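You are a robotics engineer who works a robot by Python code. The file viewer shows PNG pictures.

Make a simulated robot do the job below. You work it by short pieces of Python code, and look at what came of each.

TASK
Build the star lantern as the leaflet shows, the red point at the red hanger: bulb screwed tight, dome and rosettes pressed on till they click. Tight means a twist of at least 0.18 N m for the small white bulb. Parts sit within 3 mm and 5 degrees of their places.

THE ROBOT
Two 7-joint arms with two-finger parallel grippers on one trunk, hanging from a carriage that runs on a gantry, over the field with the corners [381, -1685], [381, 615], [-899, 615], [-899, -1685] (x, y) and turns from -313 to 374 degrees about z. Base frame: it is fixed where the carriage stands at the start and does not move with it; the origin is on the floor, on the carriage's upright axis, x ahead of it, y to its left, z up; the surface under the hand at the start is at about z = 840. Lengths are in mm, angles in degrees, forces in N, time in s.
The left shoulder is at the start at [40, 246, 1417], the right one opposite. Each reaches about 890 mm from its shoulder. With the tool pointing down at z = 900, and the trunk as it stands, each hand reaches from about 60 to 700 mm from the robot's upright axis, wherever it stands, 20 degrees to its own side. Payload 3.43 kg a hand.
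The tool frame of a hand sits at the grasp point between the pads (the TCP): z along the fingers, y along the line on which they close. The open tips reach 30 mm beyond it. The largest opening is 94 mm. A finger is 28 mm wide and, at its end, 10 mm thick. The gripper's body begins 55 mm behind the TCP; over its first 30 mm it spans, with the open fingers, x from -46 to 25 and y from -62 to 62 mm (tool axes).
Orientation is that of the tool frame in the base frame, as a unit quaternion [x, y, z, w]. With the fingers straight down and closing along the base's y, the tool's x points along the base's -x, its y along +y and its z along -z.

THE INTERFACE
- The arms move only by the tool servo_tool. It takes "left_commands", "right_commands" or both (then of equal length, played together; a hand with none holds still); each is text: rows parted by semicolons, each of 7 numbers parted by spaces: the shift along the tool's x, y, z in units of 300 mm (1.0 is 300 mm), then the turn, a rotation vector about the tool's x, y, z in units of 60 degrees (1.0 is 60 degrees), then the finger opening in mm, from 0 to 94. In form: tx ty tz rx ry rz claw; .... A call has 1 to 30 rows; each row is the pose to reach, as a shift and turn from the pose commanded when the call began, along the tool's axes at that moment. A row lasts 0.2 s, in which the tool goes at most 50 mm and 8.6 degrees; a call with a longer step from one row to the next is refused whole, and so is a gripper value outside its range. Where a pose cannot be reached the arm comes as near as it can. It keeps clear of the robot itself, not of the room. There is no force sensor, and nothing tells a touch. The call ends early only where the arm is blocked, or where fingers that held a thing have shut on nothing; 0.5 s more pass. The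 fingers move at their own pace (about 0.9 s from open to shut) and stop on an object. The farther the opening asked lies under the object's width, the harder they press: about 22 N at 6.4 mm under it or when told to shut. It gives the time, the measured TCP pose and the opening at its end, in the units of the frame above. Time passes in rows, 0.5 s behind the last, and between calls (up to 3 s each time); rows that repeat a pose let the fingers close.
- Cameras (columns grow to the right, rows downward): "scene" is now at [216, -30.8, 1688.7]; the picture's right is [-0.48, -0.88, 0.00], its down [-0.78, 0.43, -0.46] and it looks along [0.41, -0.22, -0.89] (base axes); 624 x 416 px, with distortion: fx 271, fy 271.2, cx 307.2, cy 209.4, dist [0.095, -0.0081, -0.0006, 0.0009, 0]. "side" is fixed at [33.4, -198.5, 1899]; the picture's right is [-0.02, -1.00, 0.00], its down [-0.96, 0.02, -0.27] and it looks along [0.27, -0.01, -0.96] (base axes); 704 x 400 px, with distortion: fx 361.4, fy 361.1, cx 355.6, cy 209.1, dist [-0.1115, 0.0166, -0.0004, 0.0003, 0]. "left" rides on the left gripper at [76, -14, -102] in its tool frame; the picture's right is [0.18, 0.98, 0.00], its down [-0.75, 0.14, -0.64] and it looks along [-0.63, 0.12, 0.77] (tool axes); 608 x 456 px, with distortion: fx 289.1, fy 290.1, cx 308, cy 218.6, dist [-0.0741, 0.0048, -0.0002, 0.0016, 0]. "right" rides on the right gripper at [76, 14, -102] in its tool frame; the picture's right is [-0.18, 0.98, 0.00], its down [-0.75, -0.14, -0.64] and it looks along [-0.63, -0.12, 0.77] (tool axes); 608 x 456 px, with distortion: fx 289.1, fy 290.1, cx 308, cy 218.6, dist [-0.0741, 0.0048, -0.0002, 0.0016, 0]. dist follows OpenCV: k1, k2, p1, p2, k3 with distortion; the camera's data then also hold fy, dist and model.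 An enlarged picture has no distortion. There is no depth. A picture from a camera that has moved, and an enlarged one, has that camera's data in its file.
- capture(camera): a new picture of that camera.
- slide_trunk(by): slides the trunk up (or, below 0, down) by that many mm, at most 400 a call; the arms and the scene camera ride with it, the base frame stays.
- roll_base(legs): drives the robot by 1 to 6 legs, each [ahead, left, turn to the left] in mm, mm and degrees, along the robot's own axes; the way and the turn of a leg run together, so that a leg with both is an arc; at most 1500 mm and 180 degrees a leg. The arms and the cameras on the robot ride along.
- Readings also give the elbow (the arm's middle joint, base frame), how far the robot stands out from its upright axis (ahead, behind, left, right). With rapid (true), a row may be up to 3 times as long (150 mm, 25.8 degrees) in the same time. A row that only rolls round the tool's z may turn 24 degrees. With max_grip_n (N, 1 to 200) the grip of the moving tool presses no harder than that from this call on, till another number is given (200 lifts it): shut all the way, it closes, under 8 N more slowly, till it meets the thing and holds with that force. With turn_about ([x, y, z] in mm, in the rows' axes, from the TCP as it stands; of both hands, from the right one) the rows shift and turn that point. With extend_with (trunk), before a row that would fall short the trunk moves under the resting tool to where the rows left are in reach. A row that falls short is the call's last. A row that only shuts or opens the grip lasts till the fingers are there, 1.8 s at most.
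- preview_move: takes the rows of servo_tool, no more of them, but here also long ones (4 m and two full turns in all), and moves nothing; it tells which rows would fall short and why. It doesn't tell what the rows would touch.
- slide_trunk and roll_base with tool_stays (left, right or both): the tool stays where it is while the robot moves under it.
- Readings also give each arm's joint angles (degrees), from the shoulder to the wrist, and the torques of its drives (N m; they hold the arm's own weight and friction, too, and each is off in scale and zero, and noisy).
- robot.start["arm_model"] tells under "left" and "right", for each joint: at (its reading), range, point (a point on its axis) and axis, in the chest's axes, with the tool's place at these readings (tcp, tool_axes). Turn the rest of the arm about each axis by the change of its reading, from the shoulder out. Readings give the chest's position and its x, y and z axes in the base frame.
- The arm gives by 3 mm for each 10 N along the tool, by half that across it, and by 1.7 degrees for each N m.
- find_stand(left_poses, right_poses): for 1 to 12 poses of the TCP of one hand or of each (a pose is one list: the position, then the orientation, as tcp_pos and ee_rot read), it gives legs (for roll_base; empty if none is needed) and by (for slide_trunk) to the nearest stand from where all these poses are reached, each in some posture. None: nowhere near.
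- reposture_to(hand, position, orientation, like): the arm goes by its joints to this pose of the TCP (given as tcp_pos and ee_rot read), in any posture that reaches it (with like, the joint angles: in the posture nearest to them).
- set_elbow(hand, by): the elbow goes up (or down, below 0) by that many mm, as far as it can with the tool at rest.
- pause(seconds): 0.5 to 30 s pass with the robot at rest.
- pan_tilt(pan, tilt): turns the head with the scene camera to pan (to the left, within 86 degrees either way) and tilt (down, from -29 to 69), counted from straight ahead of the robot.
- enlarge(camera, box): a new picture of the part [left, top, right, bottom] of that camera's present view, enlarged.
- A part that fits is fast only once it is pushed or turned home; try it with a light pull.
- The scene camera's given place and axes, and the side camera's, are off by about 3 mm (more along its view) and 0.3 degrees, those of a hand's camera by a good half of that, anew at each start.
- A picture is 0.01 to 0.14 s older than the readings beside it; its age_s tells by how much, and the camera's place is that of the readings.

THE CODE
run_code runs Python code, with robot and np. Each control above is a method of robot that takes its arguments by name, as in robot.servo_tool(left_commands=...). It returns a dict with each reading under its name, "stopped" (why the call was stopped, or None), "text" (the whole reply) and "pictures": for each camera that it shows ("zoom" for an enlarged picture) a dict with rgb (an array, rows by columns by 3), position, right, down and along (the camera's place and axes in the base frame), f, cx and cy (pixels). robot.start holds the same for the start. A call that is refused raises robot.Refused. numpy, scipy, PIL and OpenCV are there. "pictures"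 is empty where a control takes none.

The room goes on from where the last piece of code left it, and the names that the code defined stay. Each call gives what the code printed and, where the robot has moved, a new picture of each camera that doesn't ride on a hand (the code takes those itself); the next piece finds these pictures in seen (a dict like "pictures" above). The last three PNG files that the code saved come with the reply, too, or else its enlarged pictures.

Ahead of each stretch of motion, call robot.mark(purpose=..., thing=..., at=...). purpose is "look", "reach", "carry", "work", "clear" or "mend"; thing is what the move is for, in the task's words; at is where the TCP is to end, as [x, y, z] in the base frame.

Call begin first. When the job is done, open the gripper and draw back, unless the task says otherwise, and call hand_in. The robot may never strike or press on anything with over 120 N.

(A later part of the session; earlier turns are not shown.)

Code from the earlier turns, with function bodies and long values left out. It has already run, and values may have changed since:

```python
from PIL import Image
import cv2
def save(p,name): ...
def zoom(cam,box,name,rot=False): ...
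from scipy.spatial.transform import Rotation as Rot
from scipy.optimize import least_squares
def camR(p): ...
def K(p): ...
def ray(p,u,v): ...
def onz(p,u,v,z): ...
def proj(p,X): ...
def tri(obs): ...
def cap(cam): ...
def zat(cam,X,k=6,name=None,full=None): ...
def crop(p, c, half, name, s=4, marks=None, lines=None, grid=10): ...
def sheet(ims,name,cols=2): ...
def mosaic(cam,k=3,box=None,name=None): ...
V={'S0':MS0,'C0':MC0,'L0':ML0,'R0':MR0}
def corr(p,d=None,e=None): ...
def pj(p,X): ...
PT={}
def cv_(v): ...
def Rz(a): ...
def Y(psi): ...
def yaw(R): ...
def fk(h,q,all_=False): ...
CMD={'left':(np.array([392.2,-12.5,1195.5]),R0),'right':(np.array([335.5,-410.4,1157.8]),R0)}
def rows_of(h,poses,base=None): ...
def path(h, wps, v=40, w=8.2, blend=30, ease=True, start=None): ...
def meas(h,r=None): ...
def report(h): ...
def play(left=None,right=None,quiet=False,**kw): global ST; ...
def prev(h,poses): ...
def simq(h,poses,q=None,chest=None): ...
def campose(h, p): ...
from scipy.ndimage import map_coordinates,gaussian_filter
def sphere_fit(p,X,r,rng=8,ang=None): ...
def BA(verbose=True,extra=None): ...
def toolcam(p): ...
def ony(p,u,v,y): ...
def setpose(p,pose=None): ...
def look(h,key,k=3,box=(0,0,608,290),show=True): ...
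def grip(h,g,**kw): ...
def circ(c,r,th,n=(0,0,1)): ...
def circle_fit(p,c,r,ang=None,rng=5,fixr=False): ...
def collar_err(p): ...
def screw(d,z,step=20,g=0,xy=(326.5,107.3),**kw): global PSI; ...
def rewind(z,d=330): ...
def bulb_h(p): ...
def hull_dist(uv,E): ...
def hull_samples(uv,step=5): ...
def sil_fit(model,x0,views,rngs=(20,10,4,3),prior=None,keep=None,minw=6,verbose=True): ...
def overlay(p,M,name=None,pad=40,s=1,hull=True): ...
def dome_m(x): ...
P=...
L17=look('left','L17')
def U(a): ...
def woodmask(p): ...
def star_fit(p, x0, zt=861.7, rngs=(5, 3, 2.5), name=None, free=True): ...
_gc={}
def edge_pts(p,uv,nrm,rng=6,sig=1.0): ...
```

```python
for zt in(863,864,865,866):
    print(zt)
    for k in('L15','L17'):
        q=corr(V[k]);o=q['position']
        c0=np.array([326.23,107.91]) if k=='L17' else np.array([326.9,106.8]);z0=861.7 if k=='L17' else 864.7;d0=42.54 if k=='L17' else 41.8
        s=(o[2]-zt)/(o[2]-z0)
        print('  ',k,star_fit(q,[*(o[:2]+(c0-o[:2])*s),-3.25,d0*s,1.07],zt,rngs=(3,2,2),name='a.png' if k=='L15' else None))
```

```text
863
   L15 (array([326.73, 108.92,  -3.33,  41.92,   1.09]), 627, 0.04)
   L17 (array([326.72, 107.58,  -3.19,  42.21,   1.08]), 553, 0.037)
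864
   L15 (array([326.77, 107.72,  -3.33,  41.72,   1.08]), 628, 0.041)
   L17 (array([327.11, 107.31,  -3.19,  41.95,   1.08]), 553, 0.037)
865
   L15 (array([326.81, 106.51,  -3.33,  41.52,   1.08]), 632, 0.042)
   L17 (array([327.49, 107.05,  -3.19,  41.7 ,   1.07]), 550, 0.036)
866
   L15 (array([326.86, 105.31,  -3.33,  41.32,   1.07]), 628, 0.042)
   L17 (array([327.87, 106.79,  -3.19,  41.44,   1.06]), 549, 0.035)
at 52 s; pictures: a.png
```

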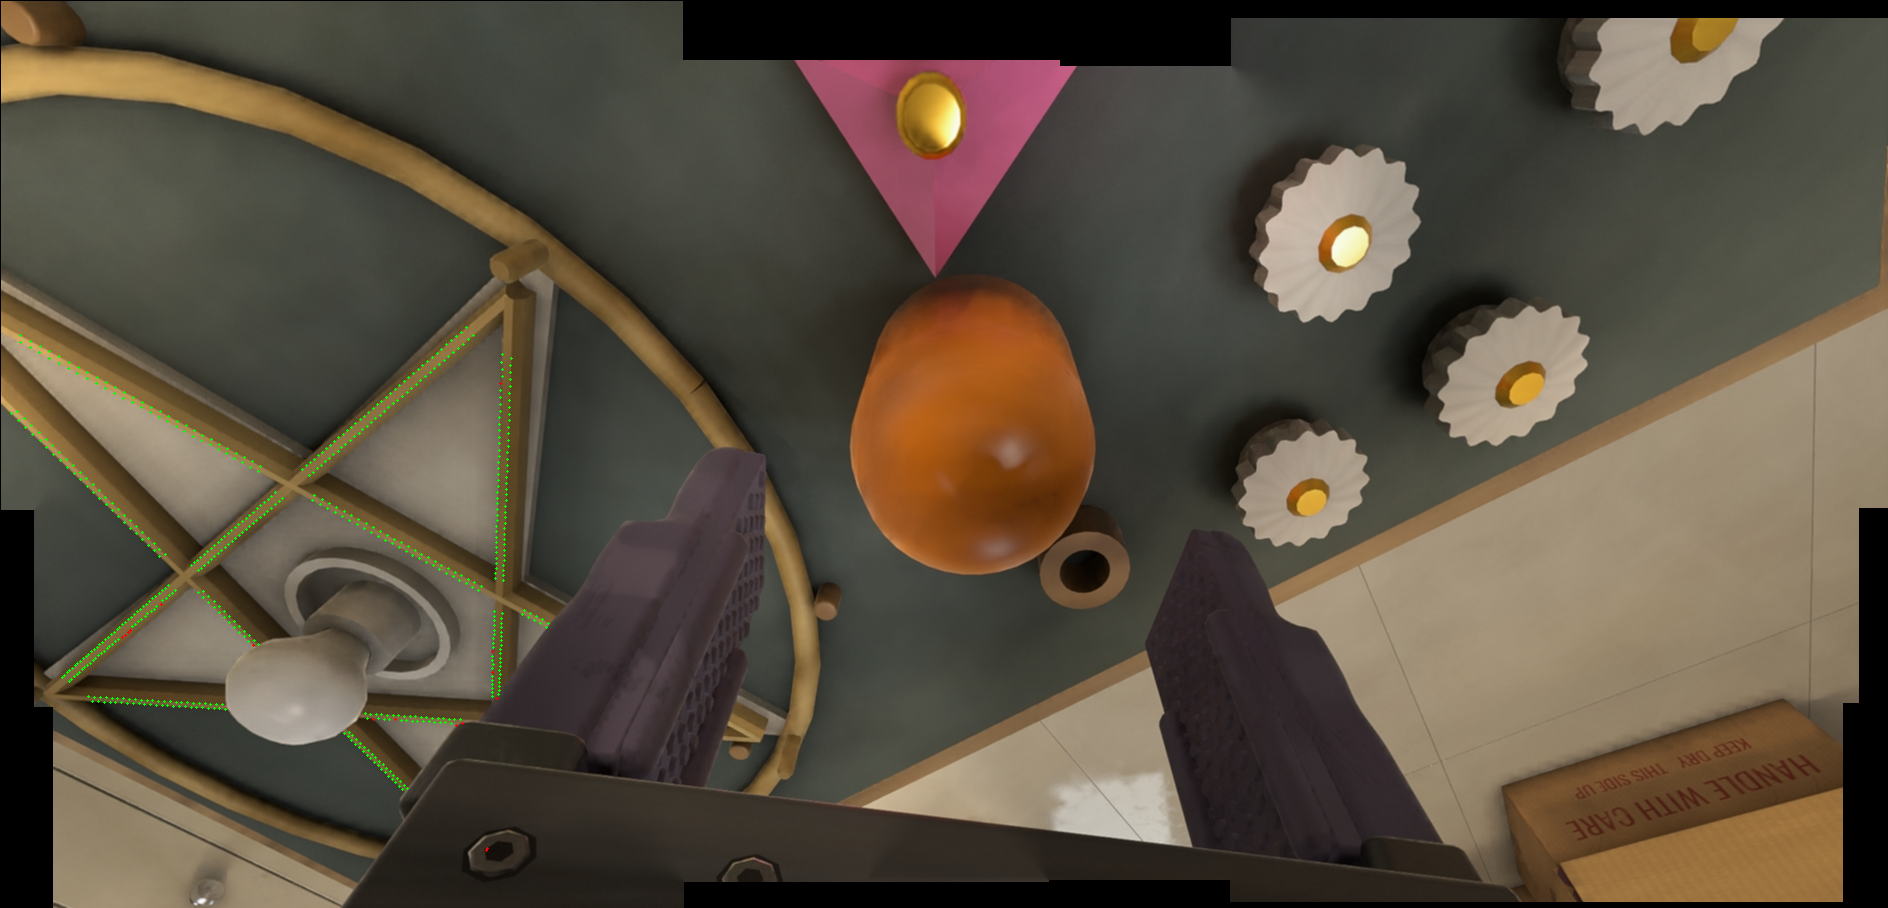

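```python
ZT=864.6;DS=41.72
def star_pose(p,x0=(327,107,-3.25),dz=0,name=None):
    # apparent star centre, height and angle under the commanded pose
    q=corr(p);o=q['position'];best=None
    for dx,dy in((0,0),(.8,0),(-.8,0),(0,.8),(0,-.8)):
        for ddz in np.atleast_1d(dz):
            try: x,n,e=star_fit(q,[x0[0]+dx,x0[1]+dy,x0[2],DS,1.08],ZT-ddz,rngs=(5,3,2.5))
            except Exception as ex: continue
            sc=e+abs(x[4]-1.08)*.5
            if best is None or sc<best[0]: best=(sc,x,n,ZT-ddz)
        if best and best[0]<.06: break
    sc,x,n,z=best;c=o+(np.r_[x[:2],z]-o)*DS/x[3]
    if name: star_fit(q,x,z,name=name)
    return c,round(float(x[2]),2),n,round(float(sc),3)
print(star_pose(L17))
robot.mark(purpose='work',thing='dome',at=[327.4,106.8,904])
X=[327.4,106.8]
play(left=[(np.array([*X,z]),Y(135),0) for z in(920,914,910,906,902,899)])
L18=look('left','L18',3,(110,0,510,280));print(star_pose(L18,dz=[3,5,7,9,11]))
tc=toolcam(L18)
for k in('L16','L17','L18'): print(circle_fit(toolcam(V[k]),[0,0,49],29,np.arange(-65,50,3),rng=10,fixr=True))
```

```text
(array([327.45, 107.08, 864.89]), -3.19, 552, 0.041)
left t 53.2 tcp [327.1 105.2 903.9] err [-0.3 -1.6  4.9] rot err [ 0.26  0.02 -0.13] gap 57.7 
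  q [76.2, 21.8, -122.7, 106.2, -56.5, -22.4, -53.6] tau [13.85, -0.88, 3.99, 0.18, 0.41, -0.35, -0.01] chest [-0.0, -0.6, 1417.5]
L18 cam-cmd [-1.25  0.22  5.25] [ 0.17  0.02 -0.17] fk-cmd [-0.73 -0.58  5.16] [ 0.22 -0.05 -0.07]
(array([327.47, 107.06, 860.28]), -3.27, 522, 0.04)
(array([-0.25, -0.2 , 49.  ]), 29, np.float64(0.03258654801711103))
(array([-0.27, -0.2 , 49.  ]), 29, np.float64(0.03309209179942485))
(array([-0.25, -0.23, 49.  ]), 29, np.float64(0.03683890210376006))
at 53 s; pictures: scene, side, L18.png
```

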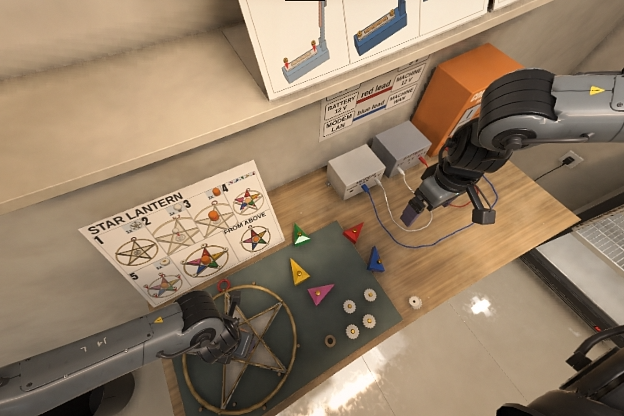

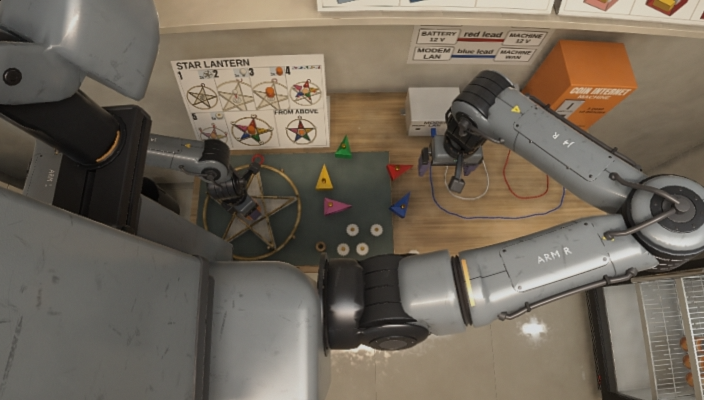

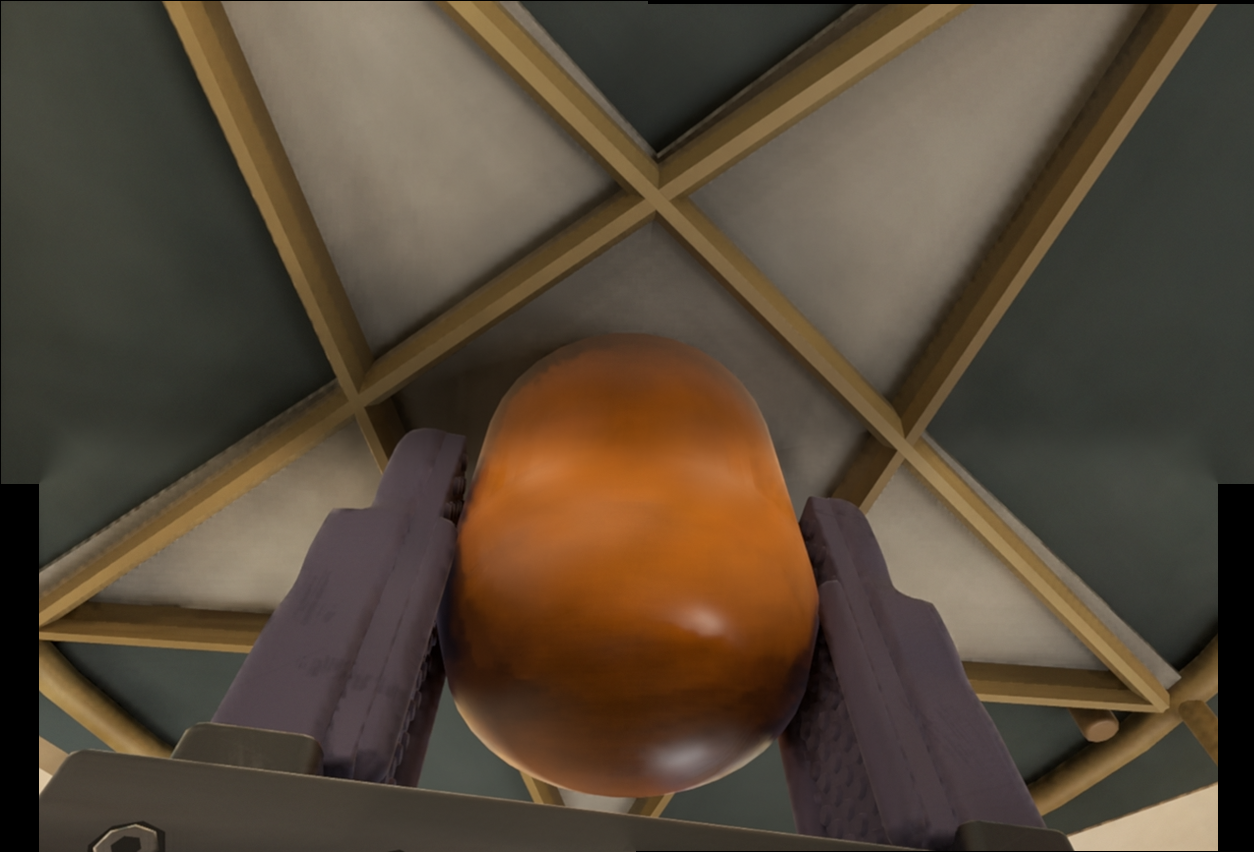

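```python
for z in(853,854,855): print(z,circle_fit(corr(V['L5']),[326.53+(854-z)*.43,107.36,z],25.2,np.arange(150,215,3),rng=4,fixr=True))
play(left=[(np.array([*X,z]),Y(135),0) for z in(896.5,894.5)])
L19=look('left','L19',3,(110,0,510,280),show=False);print(star_pose(L19,dz=[6,7,8,9]),circle_fit(toolcam(L19),[0,0,49],29,np.arange(-65,50,3),rng=10,fixr=True))
```

```text
853 (array([327.03, 107.47, 853.  ]), 25.2, np.float64(0.04313460882725373))
854 (array([326.75, 107.42, 854.  ]), 25.2, np.float64(0.036004961556502124))
855 (array([326.47, 107.39, 855.  ]), 25.2, np.float64(0.03932156570894385))
left t 54.0 tcp [326.3 107.6 903.4] err [-1.1  0.8  8.9] rot err [-0.04 -0.11  0.08] gap 57.6 
  q [76.0, 21.9, -122.6, 106.1, -56.2, -22.4, -53.7] tau [12.1, -0.43, 3.49, -0.41, 0.63, -0.69, 0.06] chest [0.1, -0.5, 1417.2]
L19 cam-cmd [-1.15 -0.37  8.97] [-0.07  0.03  0.06] fk-cmd [-0.9  -1.53  8.52] [-0.08  0.02  0.14]
(array([327.33, 107.32, 856.75]), -3.4, 518, 0.034) (array([-0.8 , -0.23, 49.  ]), 29, np.float64(0.046887604136117034))
at 54 s; pictures: scene, side, 222_zoom.png, 223_zoom.png, 224_zoom.png
```

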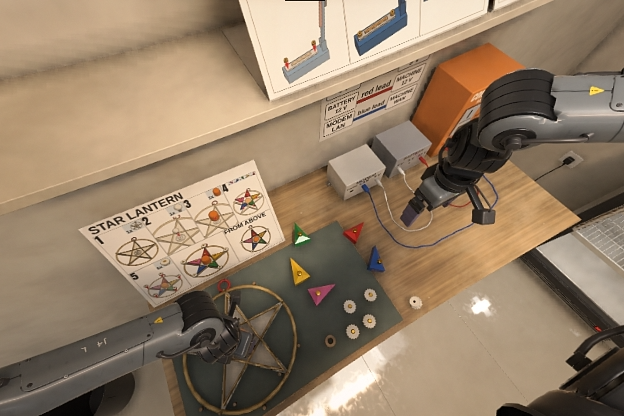

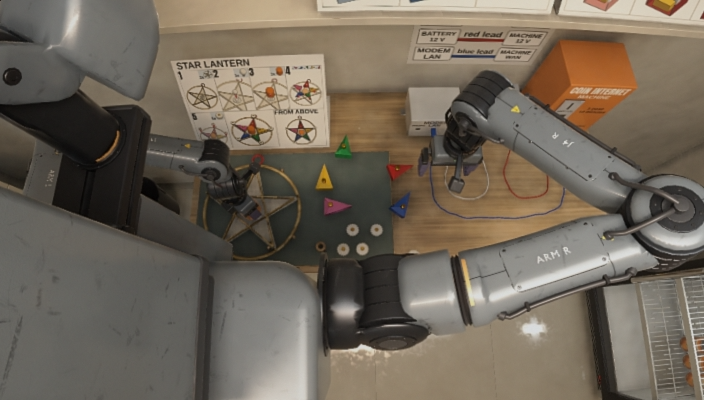

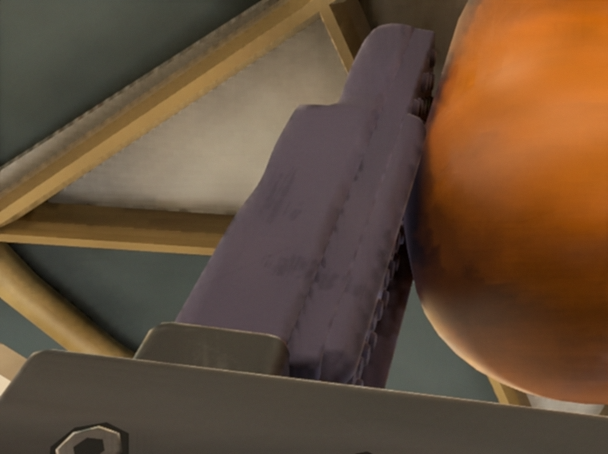

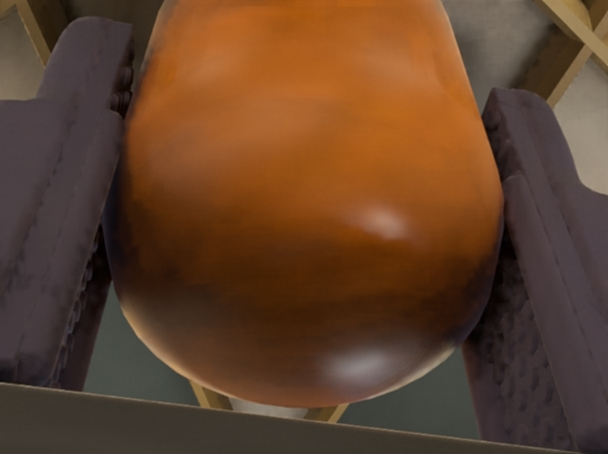

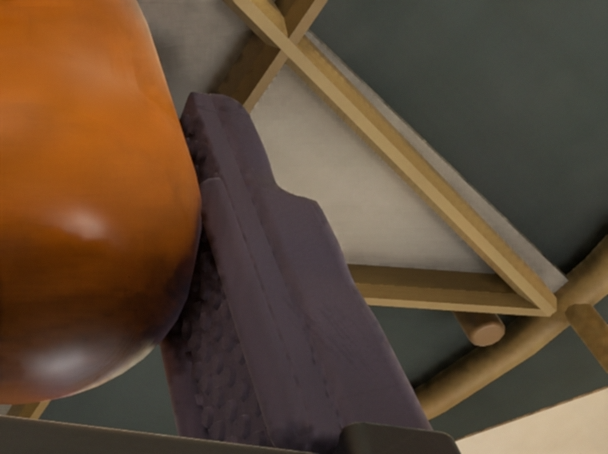

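```python
play(left=[(np.array([*X,z]),Y(135),0) for z in(901,904.8)])
L20=look('left','L20',3,(110,0,510,280));print(star_pose(L20,dz=[0,-1,-2]),circle_fit(toolcam(L20),[0,0,49],29,np.arange(-65,50,3),rng=10,fixr=True))
```

```text
left t 54.9 tcp [327.3 106.9 905. ] err [-0.1  0.1  0.2] rot err [ 0.06 -0.15  0.08] gap 57.4 
  q [76.2, 22.0, -122.5, 106.4, -56.7, -22.5, -53.4] tau [17.54, -0.68, 7.07, 3.4, -0.09, 0.21, 0.15] chest [-0.0, -1.0, 1417.0]
L20 cam-cmd [-0.89 -1.1  -0.41] [ 0.11 -0.08  0.1 ] fk-cmd [-0.66 -0.56 -0.07] [ 0.21 -0.1   0.13]
(array([327.28, 107.36, 867.32]), -3.46, 520, 0.031) (array([-0.95, -0.2 , 49.  ]), 29, np.float64(0.0441581729550613))
at 55 s; pictures: scene, side, L20.png
```

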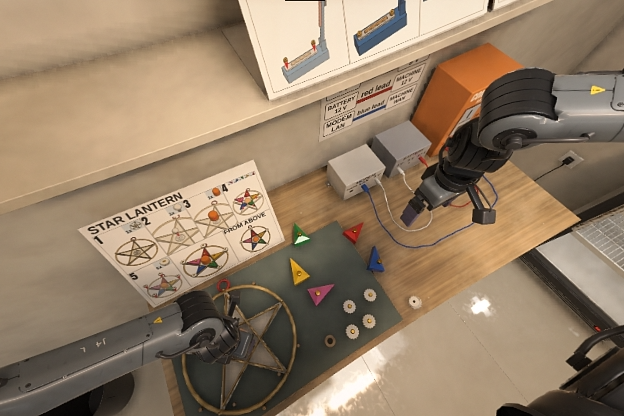

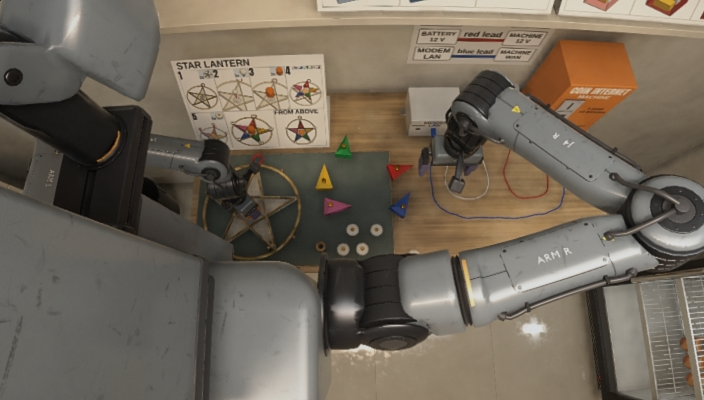

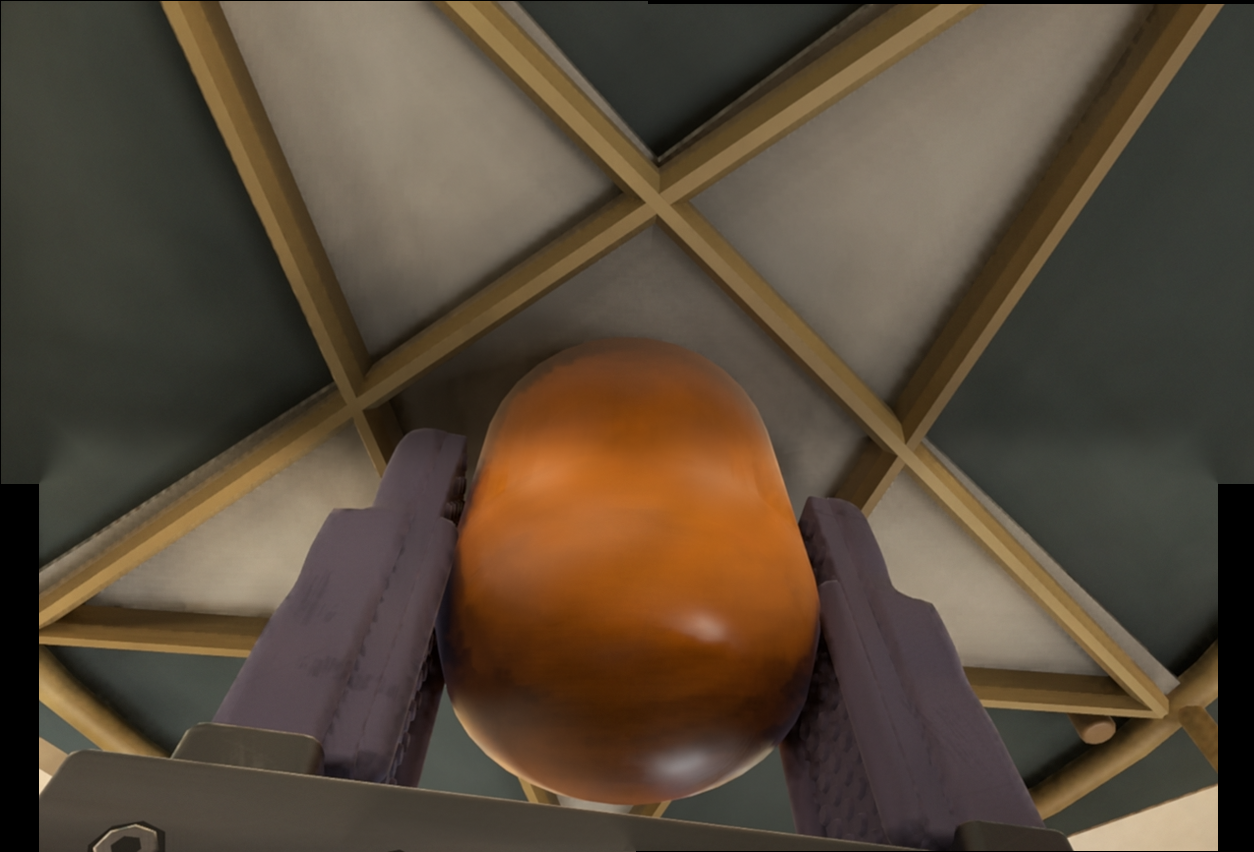

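```python
def pt_local(L=80.3,h=21.2,hp=10):
    ri=L*np.sin(np.radians(18))/(1+np.sin(np.radians(18)));b=L*np.tan(np.radians(18))
    return dict(T=np.array([L-ri,0,h]),A=np.array([-ri,b,h]),B=np.array([-ri,-b,h]),K=np.array([0,0,41.8]),P=np.array([0,0,h+hp]))
PL=pt_local();POSE={}
for c in 'yprgb':
    Wp=np.array([PT[c+k] for k in 'TABK']);Lp=np.array([PL[k] for k in 'TABK'])
    R,_=Rot.align_vectors(Wp-Wp.mean(0),Lp-Lp.mean(0));o=Wp.mean(0)-R.apply(Lp.mean(0));POSE[c]=(o,R)
    print(c,o,R.as_euler('ZYX',degrees=True),np.linalg.norm(o+R.apply(Lp)-Wp,axis=1),[round(float((o+R.apply(PL[k]*[1,1,0]))[2]),1) for k in 'TAB'])
def pt_lines(o,R,PL=PL):
    f=lambda x:o+R.apply(x);b=lambda k:PL[k]*[1,1,0]
    Ls=[[PL[k] for k in 'TABT'],[b(k) for k in 'TABT']]+[[b(k),PL[k],PL['P']] for k in 'TAB']+[circ([0,0,z],7,np.arange(0,361,20)) for z in(29.5,40.3)]
    return [f(np.array(L)) for L in Ls]
def show_pt(p,o,R,name=None,s=2,pad=25):
    Ls=[pj(p,L) for L in pt_lines(o,R)];uv=np.concatenate(Ls);c=(uv.max(0)+uv.min(0))/2;hf=((uv.max(0)-uv.min(0))/2+pad).astype(int)
    return crop(p,c,(int(hf[0]),int(hf[1])),name,s,lines=Ls,grid=50)
sheet([show_pt(cv_(k),*POSE[c],s=3) for k,c in(('L4','y'),('R0','y'))],'a.png')
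```

```text
y [ 405.75 -115.23  850.65] [-0.13  0.02 -0.17] [0.07 0.12 0.25 0.29] [850.6, 850.6, 850.7]
p [ 331.19 -135.09  851.14] [-90.05   0.12  -0.24] [0.21 0.31 0.55 0.15] [851.0, 851.1, 851.3]
r [ 441.6  -331.42  848.89] [-71.34   7.91   2.64] [0.36 0.52 0.36 0.98] [840.4, 852.7, 850.3]
g [ 509.53 -176.16  851.78] [-8.01  7.84 -1.31] [3.14 0.72 0.84 2.47] [843.4, 853.8, 855.0]
b [ 325.71 -339.13  843.15] [-33.26   2.19  10.49] [1.52 1.99 0.5  3.08] [840.8, 848.6, 839.1]
at 55 s; pictures: a.png
```

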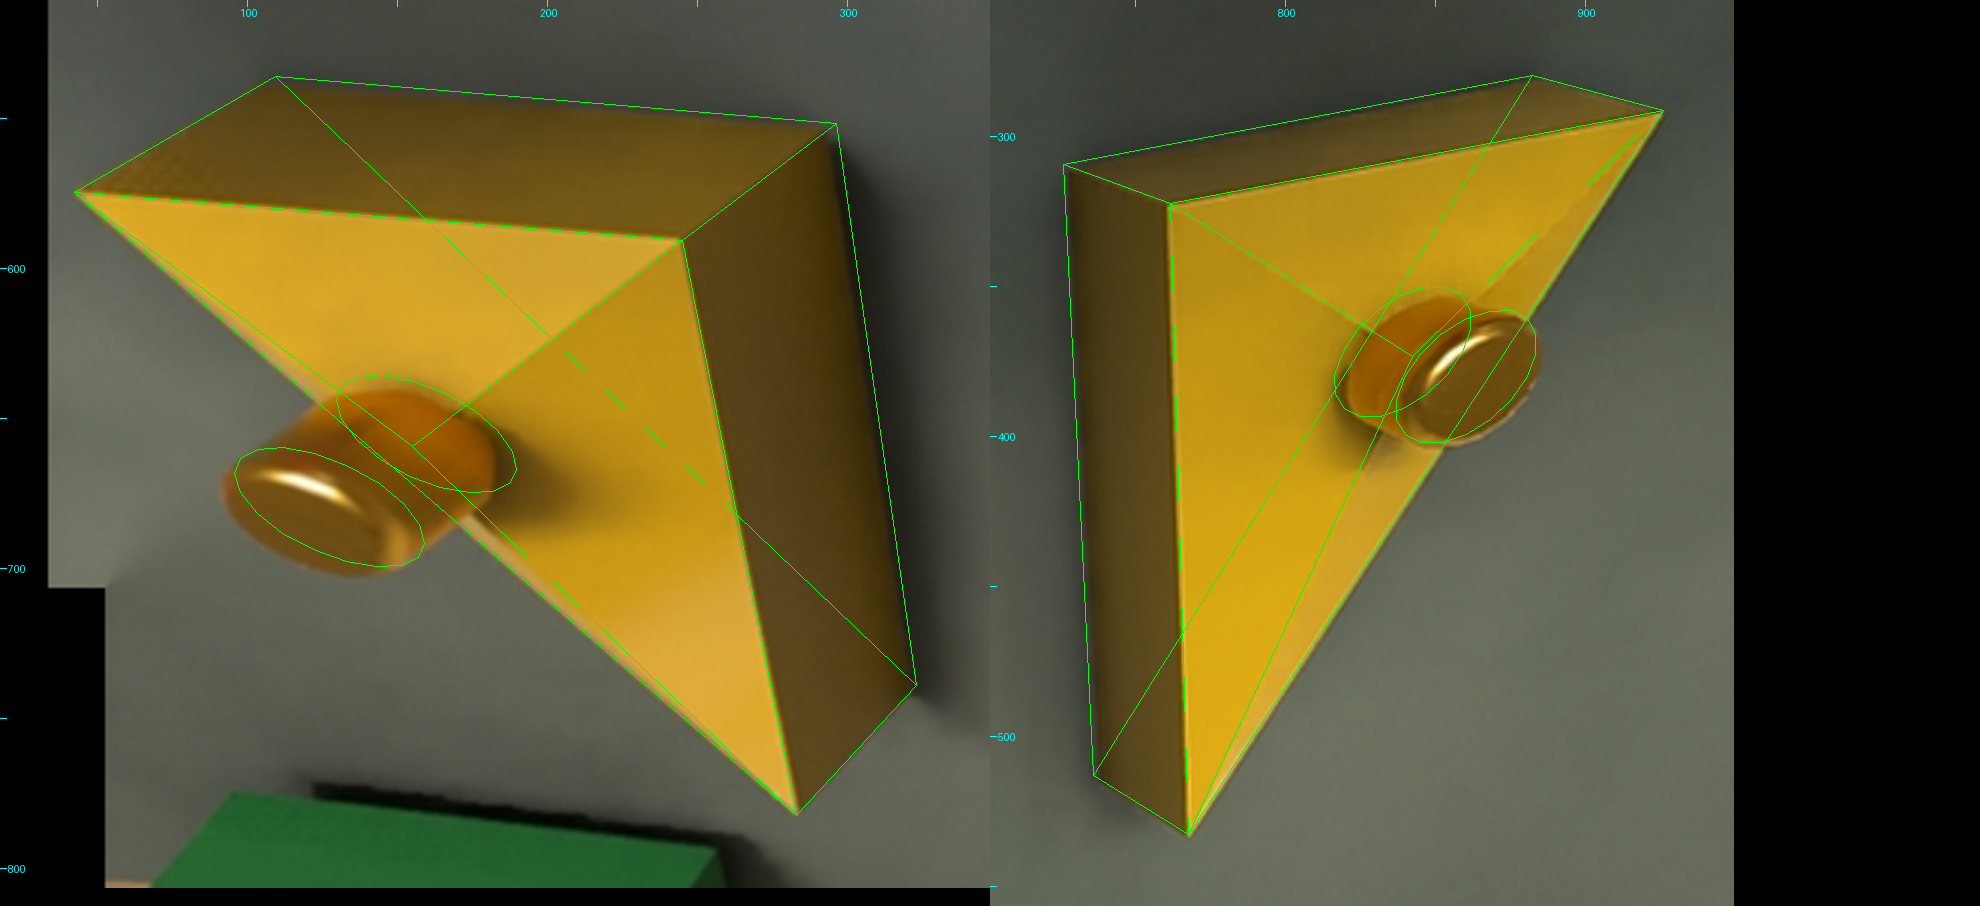

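```python
PL=pt_local(h=20);PL['K']=np.array([0,0,41.3])
play(left=[(np.array([*X,901.8]),Y(135),0),(np.array([*X,901.8]),Y(135),72)],quiet=True)
robot.mark(purpose='reach',thing='yellow point',at=[405.8,-115.2,911])
P=path('left',[([*X,975],Y(138),72),([405.8,-115.2,965],Y(180),34),([405.8,-115.2,911],Y(180),32)],v=36,blend=25)
print(np.array([p[0] for p in P]));prev('left',P)
play(left=P)
L21=look('left','L21')
```

```text
[[ 327.4   106.8   921.59]
 [ 327.47  106.6   954.36]
 [ 332.09   93.51  972.85]
 [ 342.55   63.89  973.07]
 [ 353.53   32.81  971.67]
 [ 364.5     1.74  970.27]
 [ 375.48  -29.34  968.87]
 [ 386.45  -60.41  967.47]
 [ 397.43  -91.49  966.07]
 [ 404.82 -112.42  954.35]
 [ 405.8  -115.2   924.19]
 [ 405.8  -115.2   911.  ]]
every row is in reach
left t 58.6 tcp [ 405. -115.  911.] err [-0.8  0.2  0. ] rot err [ 0.    0.23 -0.11] gap 33.7 
  q [70.2, -14.3, -111.7, 59.3, -66.2, -8.1, -14.5] tau [19.28, -5.05, 6.48, 1.44, 0.03, 0.08, 0.13] chest [-0.1, 0.2, 1416.4]
L21 cam-cmd [-0.45  1.05  0.6 ] [-0.02  0.22 -0.21] fk-cmd [-0.49 -0.05  0.7 ] [-0.01  0.19 -0.04]
at 59 s; pictures: scene, side, L21.png
```

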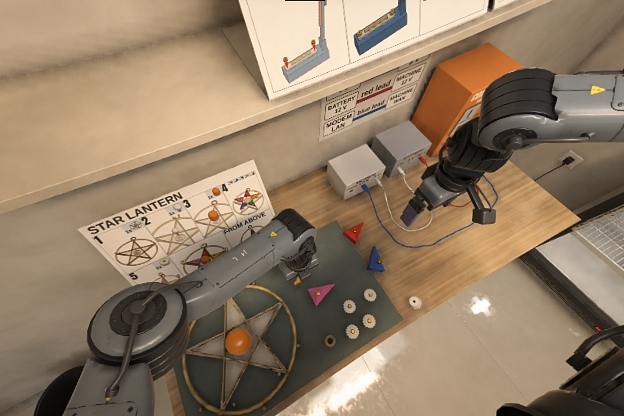

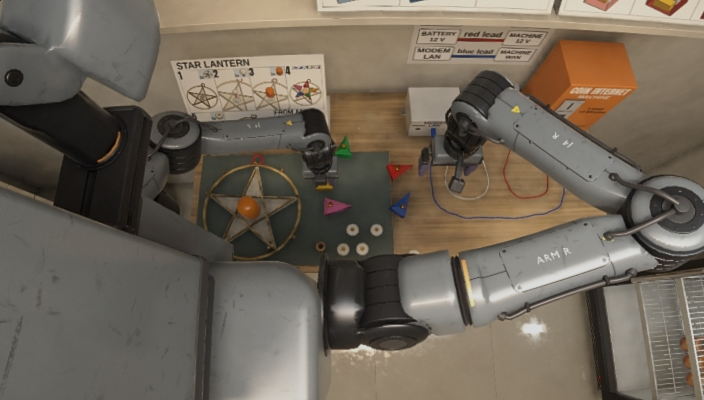

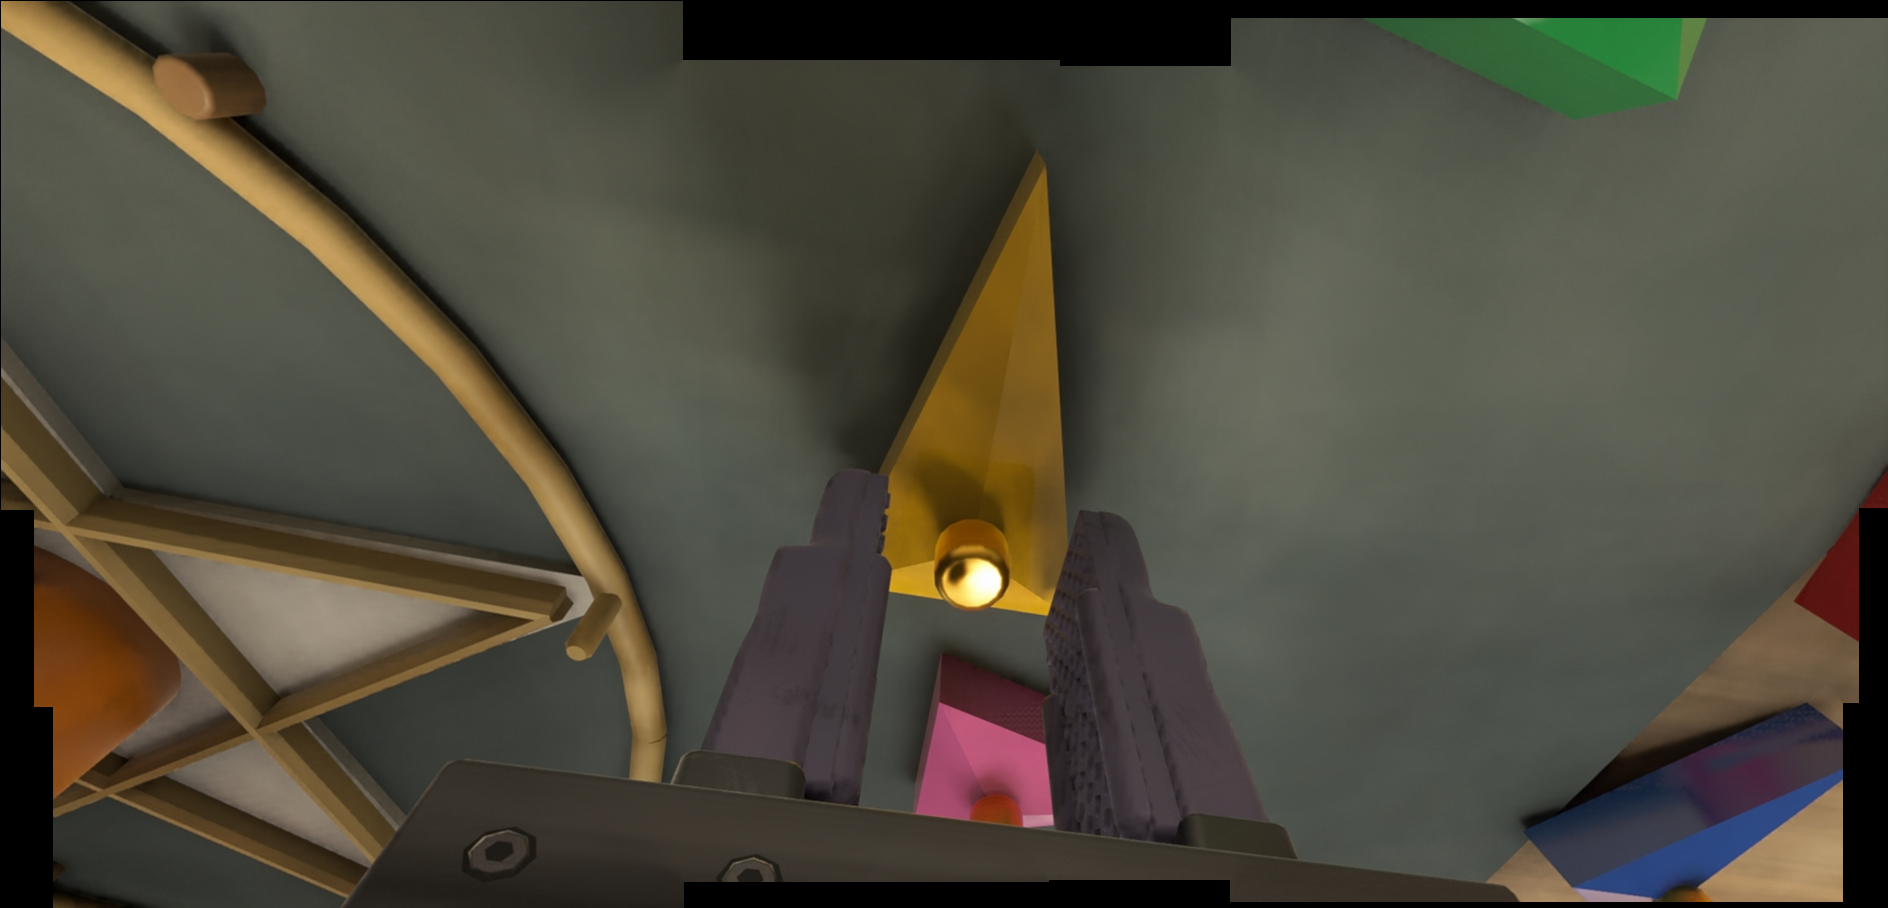

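```python
def finger_mask(p,gap,grow=6):
    tc=toolcam(p);m=np.zeros(p['rgb'].shape[:2],np.uint8)
    for sg in(-1,1):
        for (y1,z0,z1) in((11,30,0),(19,8,-55)):
            B=np.array([[x,sg*(gap/2+y),z] for x in(-14.5,14.5) for y in(0,y1) for z in(z0,z1)])
            cv2.fillConvexPoly(m,cv2.convexHull(pj(tc,B).astype(np.int32)),1)
    B=np.array([[x,y,z] for x in(-20,26) for y in(-62,62) for z in(-55,-80)]);cv2.fillConvexPoly(m,cv2.convexHull(pj(tc,B).astype(np.int32)),1)
    m|=(p['rgb'].max(2)==0).astype(np.uint8)
    return cv2.dilate(m,np.ones((2*grow+1,)*2,np.uint8))
def pt_edges(o,R,eye):
    Vx={k:PL[k] for k in 'TABP'};Vx.update({k.lower():PL[k]*[1,1,0] for k in 'TAB'})
    F=['TAP','ABP','BTP','TtaA','AabB','BbtT'];e=R.inv().apply(eye-o);E=set();cen=np.array([0,0,12])
    for f in F:
        n=np.cross(Vx[f[1]]-Vx[f[0]],Vx[f[2]]-Vx[f[0]]);n/=np.linalg.norm(n);n*=np.sign(n@(Vx[f[0]]-cen));d=e-Vx[f[0]]
        if n@d/np.linalg.norm(d)>.08:
            for i in range(len(f)): E.add(tuple(sorted((f[i],f[(i+1)%len(f)]))))
    return [(Vx[a],Vx[b]) for a,b in sorted(E)]
KN=np.concatenate([circ([0,0,z],r,np.arange(0,360,10)) for z,r in((29.5,6),(31,6.95),(39.5,6.95),(40.8,6.3),(41.4,5))])
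def pt_fit(views,o,R,sd=(3,3,3,5,5,5),rngs=(10,6,3,3),name=None,masks=None,knob=True):
    o0,R0_=np.array(o,float),R;x=np.zeros(6)
    get=lambda x:(o0+R0_.apply(x[:3]),R0_*Rot.from_rotvec(np.radians(x[3:])))
    for rng in rngs:
        o,R=get(x);C=[];KE=[]
        for j,p in enumerate(views):
            h,w=p['rgb'].shape[:2];kuv=pj(p,o+R.apply(KN));m=masks[j] if masks and masks[j] is not None else cv2.dilate((p['rgb'].max(2)==0).astype(np.uint8),np.ones((15,15),np.uint8))
            def okf(uv):
                ok=(uv[:,0]>rng+2)&(uv[:,0]<w-rng-2)&(uv[:,1]>rng+2)&(uv[:,1]<h-rng-2);ok[ok]=m[uv[ok,1].astype(int),uv[ok,0].astype(int)]==0;return ok
            for a,b in pt_edges(o,R,p['position']):
                ua,ub=pj(p,o+R.apply([a,b]));L=np.linalg.norm(ub-ua)
                if L<20: continue
                t=np.arange(8,L-8,4)/L;uv=ua+np.outer(t,ub-ua);n=np.array([(ub-ua)[1],-(ub-ua)[0]])/L
                uv=uv[okf(uv)&(hull_dist(kuv,uv)>5)];E,W=edge_pts(p,uv,np.tile(n,(len(uv),1)),rng)
                if len(E): C.append((p,a,b,E[W>4]))
            if knob:
                S,n=hull_samples(kuv,4);ax=pj(p,o+R.apply([[0,0,30],[0,0,41]]));dd=ax[1]-ax[0];dd/=np.linalg.norm(dd)+1e-9
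                ok=okf(S)&(n@dd>-.2);E,W=edge_pts(p,S[ok],n[ok],min(rng,4));KE.append((p,E[W>6]))
        def f(x):
            o,R=get(x);r=[x/np.array(sd)]
            for p,a,b,E in C:
                ua,ub=pj(p,o+R.apply([a,b]));d=ub-ua;r.append((E-ua)@np.array([d[1],-d[0]])/np.linalg.norm(d))
            for p,E in KE: r.append(.5*hull_dist(pj(p,o+R.apply(KN)),E))
            r=np.concatenate(r);c=max(.8,rng/4);r[6:]=np.sign(r[6:])*c*np.sqrt(np.log1p((r[6:]/c)**2))*.35;return r
        s=least_squares(f,x);x=s.x
    o,R=get(x);sdv=np.sqrt(np.diag(np.linalg.inv(s.jac.T@s.jac)))
    print('pt_fit d',x,'sd',sdv,'n',len(s.fun),'med %.2f'%(np.median(abs(s.fun[6:]))/.35))
    if name: sheet([show_pt(p,o,R) for p in views],name,min(3,len(views)))
    return o,R
def to_tool(pose,o,R): return pose[1].inv().apply(o-pose[0]),pose[1].inv()*R
POSE['y']=pt_fit([cv_(k) for k in('L4','R0','L0')]+[corr(L21)],[405.8,-115.2,851.7],Rz(0),masks=[None,None,None,finger_mask(L21,33)],rngs=(5,3,3));print(POSE['y'][0])
grip('left',0)
L22=look('left','L22',3,(210,20,410,240),show=False)
H=pt_fit([toolcam(L22)],*to_tool(CMD['left'],*POSE['y']),sd=(2,2,.5,2,2,5),masks=[finger_mask(L22,13)],name='a.png');print(H[0],H[1].as_euler('ZYX',degrees=True))
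print(star_pose(L21,(327,107,-3.4)))
```

```text
pt_fit d [ 0.16  0.01  0.16 -0.07 -0.15  0.39] sd [0.08 0.09 0.08 0.22 0.16 0.09] n 1406 med 0.59
[ 405.96 -115.19  851.86]
left t 59.3 tcp [ 405.1 -115.   911.1] err [-0.7  0.2  0.1] rot err [ 0.    0.23 -0.11] gap 12.6 
  q [70.2, -14.3, -111.7, 59.4, -66.2, -8.1, -14.5] tau [18.36, -5.55, 6.5, 1.68, -0.09, 0.15, 0.19] chest [-0.1, 0.2, 1416.4]
L22 cam-cmd [-0.42  1.02  0.68] [-0.03  0.2  -0.21] fk-cmd [-1.13 -0.31  0.75] [-0.03  0.23 -0.13]
pt_fit d [ 0.41  0.53 -0.12  0.46  0.47 -0.33] sd [0.48 0.18 0.47 0.44 1.22 0.16] n 351 med 0.09
[ 0.57 -0.55 59.26] [  -0.06   -0.32 -179.6 ]
(array([326.11, 107.77, 864.21]), -3.23, 377, 0.116)
at 59 s; pictures: scene, side, a.png
```

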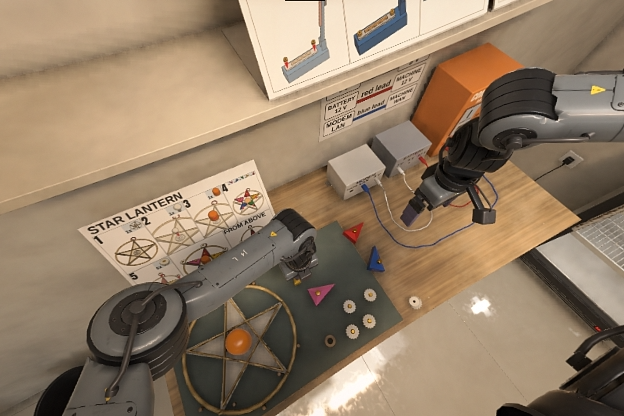

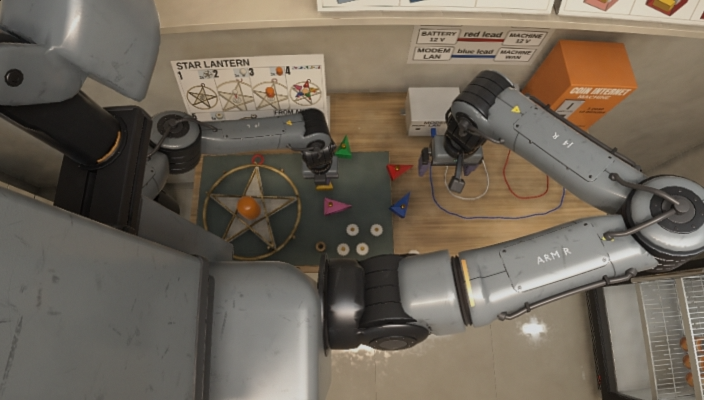

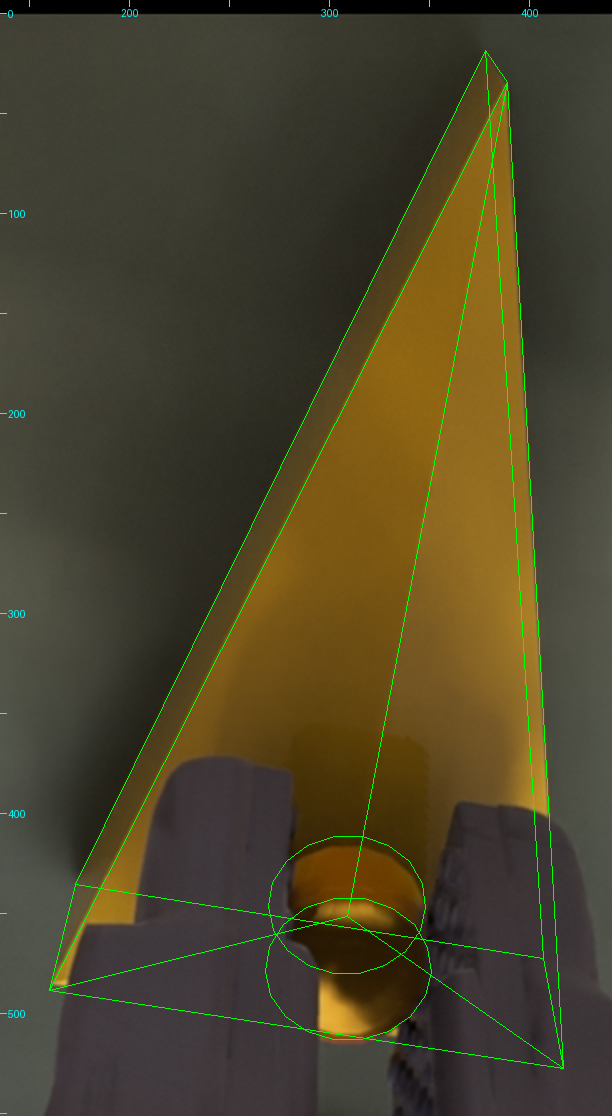

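```python
FR=np.array([327.1,107.1,-3.3]);ANG=dict(r=0,y=-72,g=-144,b=144,p=72);ZB=854.8
def pocket_tcp(c,H,dz=0,fr=None,zb=None):
    fr=FR if fr is None else fr;a=fr[2]+ANG[c];o=np.r_[fr[:2]+63.74*U(a),(ZB if zb is None else zb)+dz];R=Rz(a)*H[1].inv();return o-R.apply(H[0]),R
def level(H): return H[0],Rz(H[1].as_euler('ZYX',degrees=True)[0])*Rot.from_euler('x',180,degrees=True)
HY=level(H);x,R=pocket_tcp('y',HY,14);print(x,yaw(R))
robot.mark(purpose='carry',thing='yellow point',at=list(x-[0,0,14]))
P=path('left',[([405.8,-115.2,955],Y(177),0),(x+[0,0,27],Rz(3)*R,0),(x,R,0)],v=30,blend=18)
play(left=P)
L23=look('left','L23')
H=pt_fit([toolcam(L23)],*HY,sd=(2,2,.5,2,2,5),masks=[finger_mask(L23,13)],rngs=(5,3,3));print(H[0],H[1].as_euler('ZYX',degrees=True))
sp=star_pose(L23,FR,name='a.png');print(sp)
```

```text
[342.6   45.86 928.06] 104.63787117685476
left t 62.2 tcp [343.2  46.2 928.7] err [0.6  0.34 0.64] rot err [ 0.25 -0.05  0.22] gap 12.6 
  q [83.2, 9.3, -125.8, 102.4, -55.2, -13.9, -74.3] tau [18.41, -0.85, 6.43, 1.88, 0.01, 0.32, 0.06] chest [0.5, 0.3, 1417.6]
L23 cam-cmd [-0.08  0.14  0.91] [0.19 0.08 0.08] fk-cmd [0.22 0.28 0.13] [0.26 0.1  0.16]
pt_fit d [ 0.24 -0.02  0.1   0.32 -0.41  0.08] sd [0.54 0.19 0.48 0.47 1.32 0.17] n 337 med 0.09
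[ 0.82 -0.52 59.16] [  -0.14    0.41 -179.68]
(array([327.93, 104.95, 868.19]), -3.42, 406, 0.085)
at 62 s; pictures: scene, side, L23.png, a.png
```

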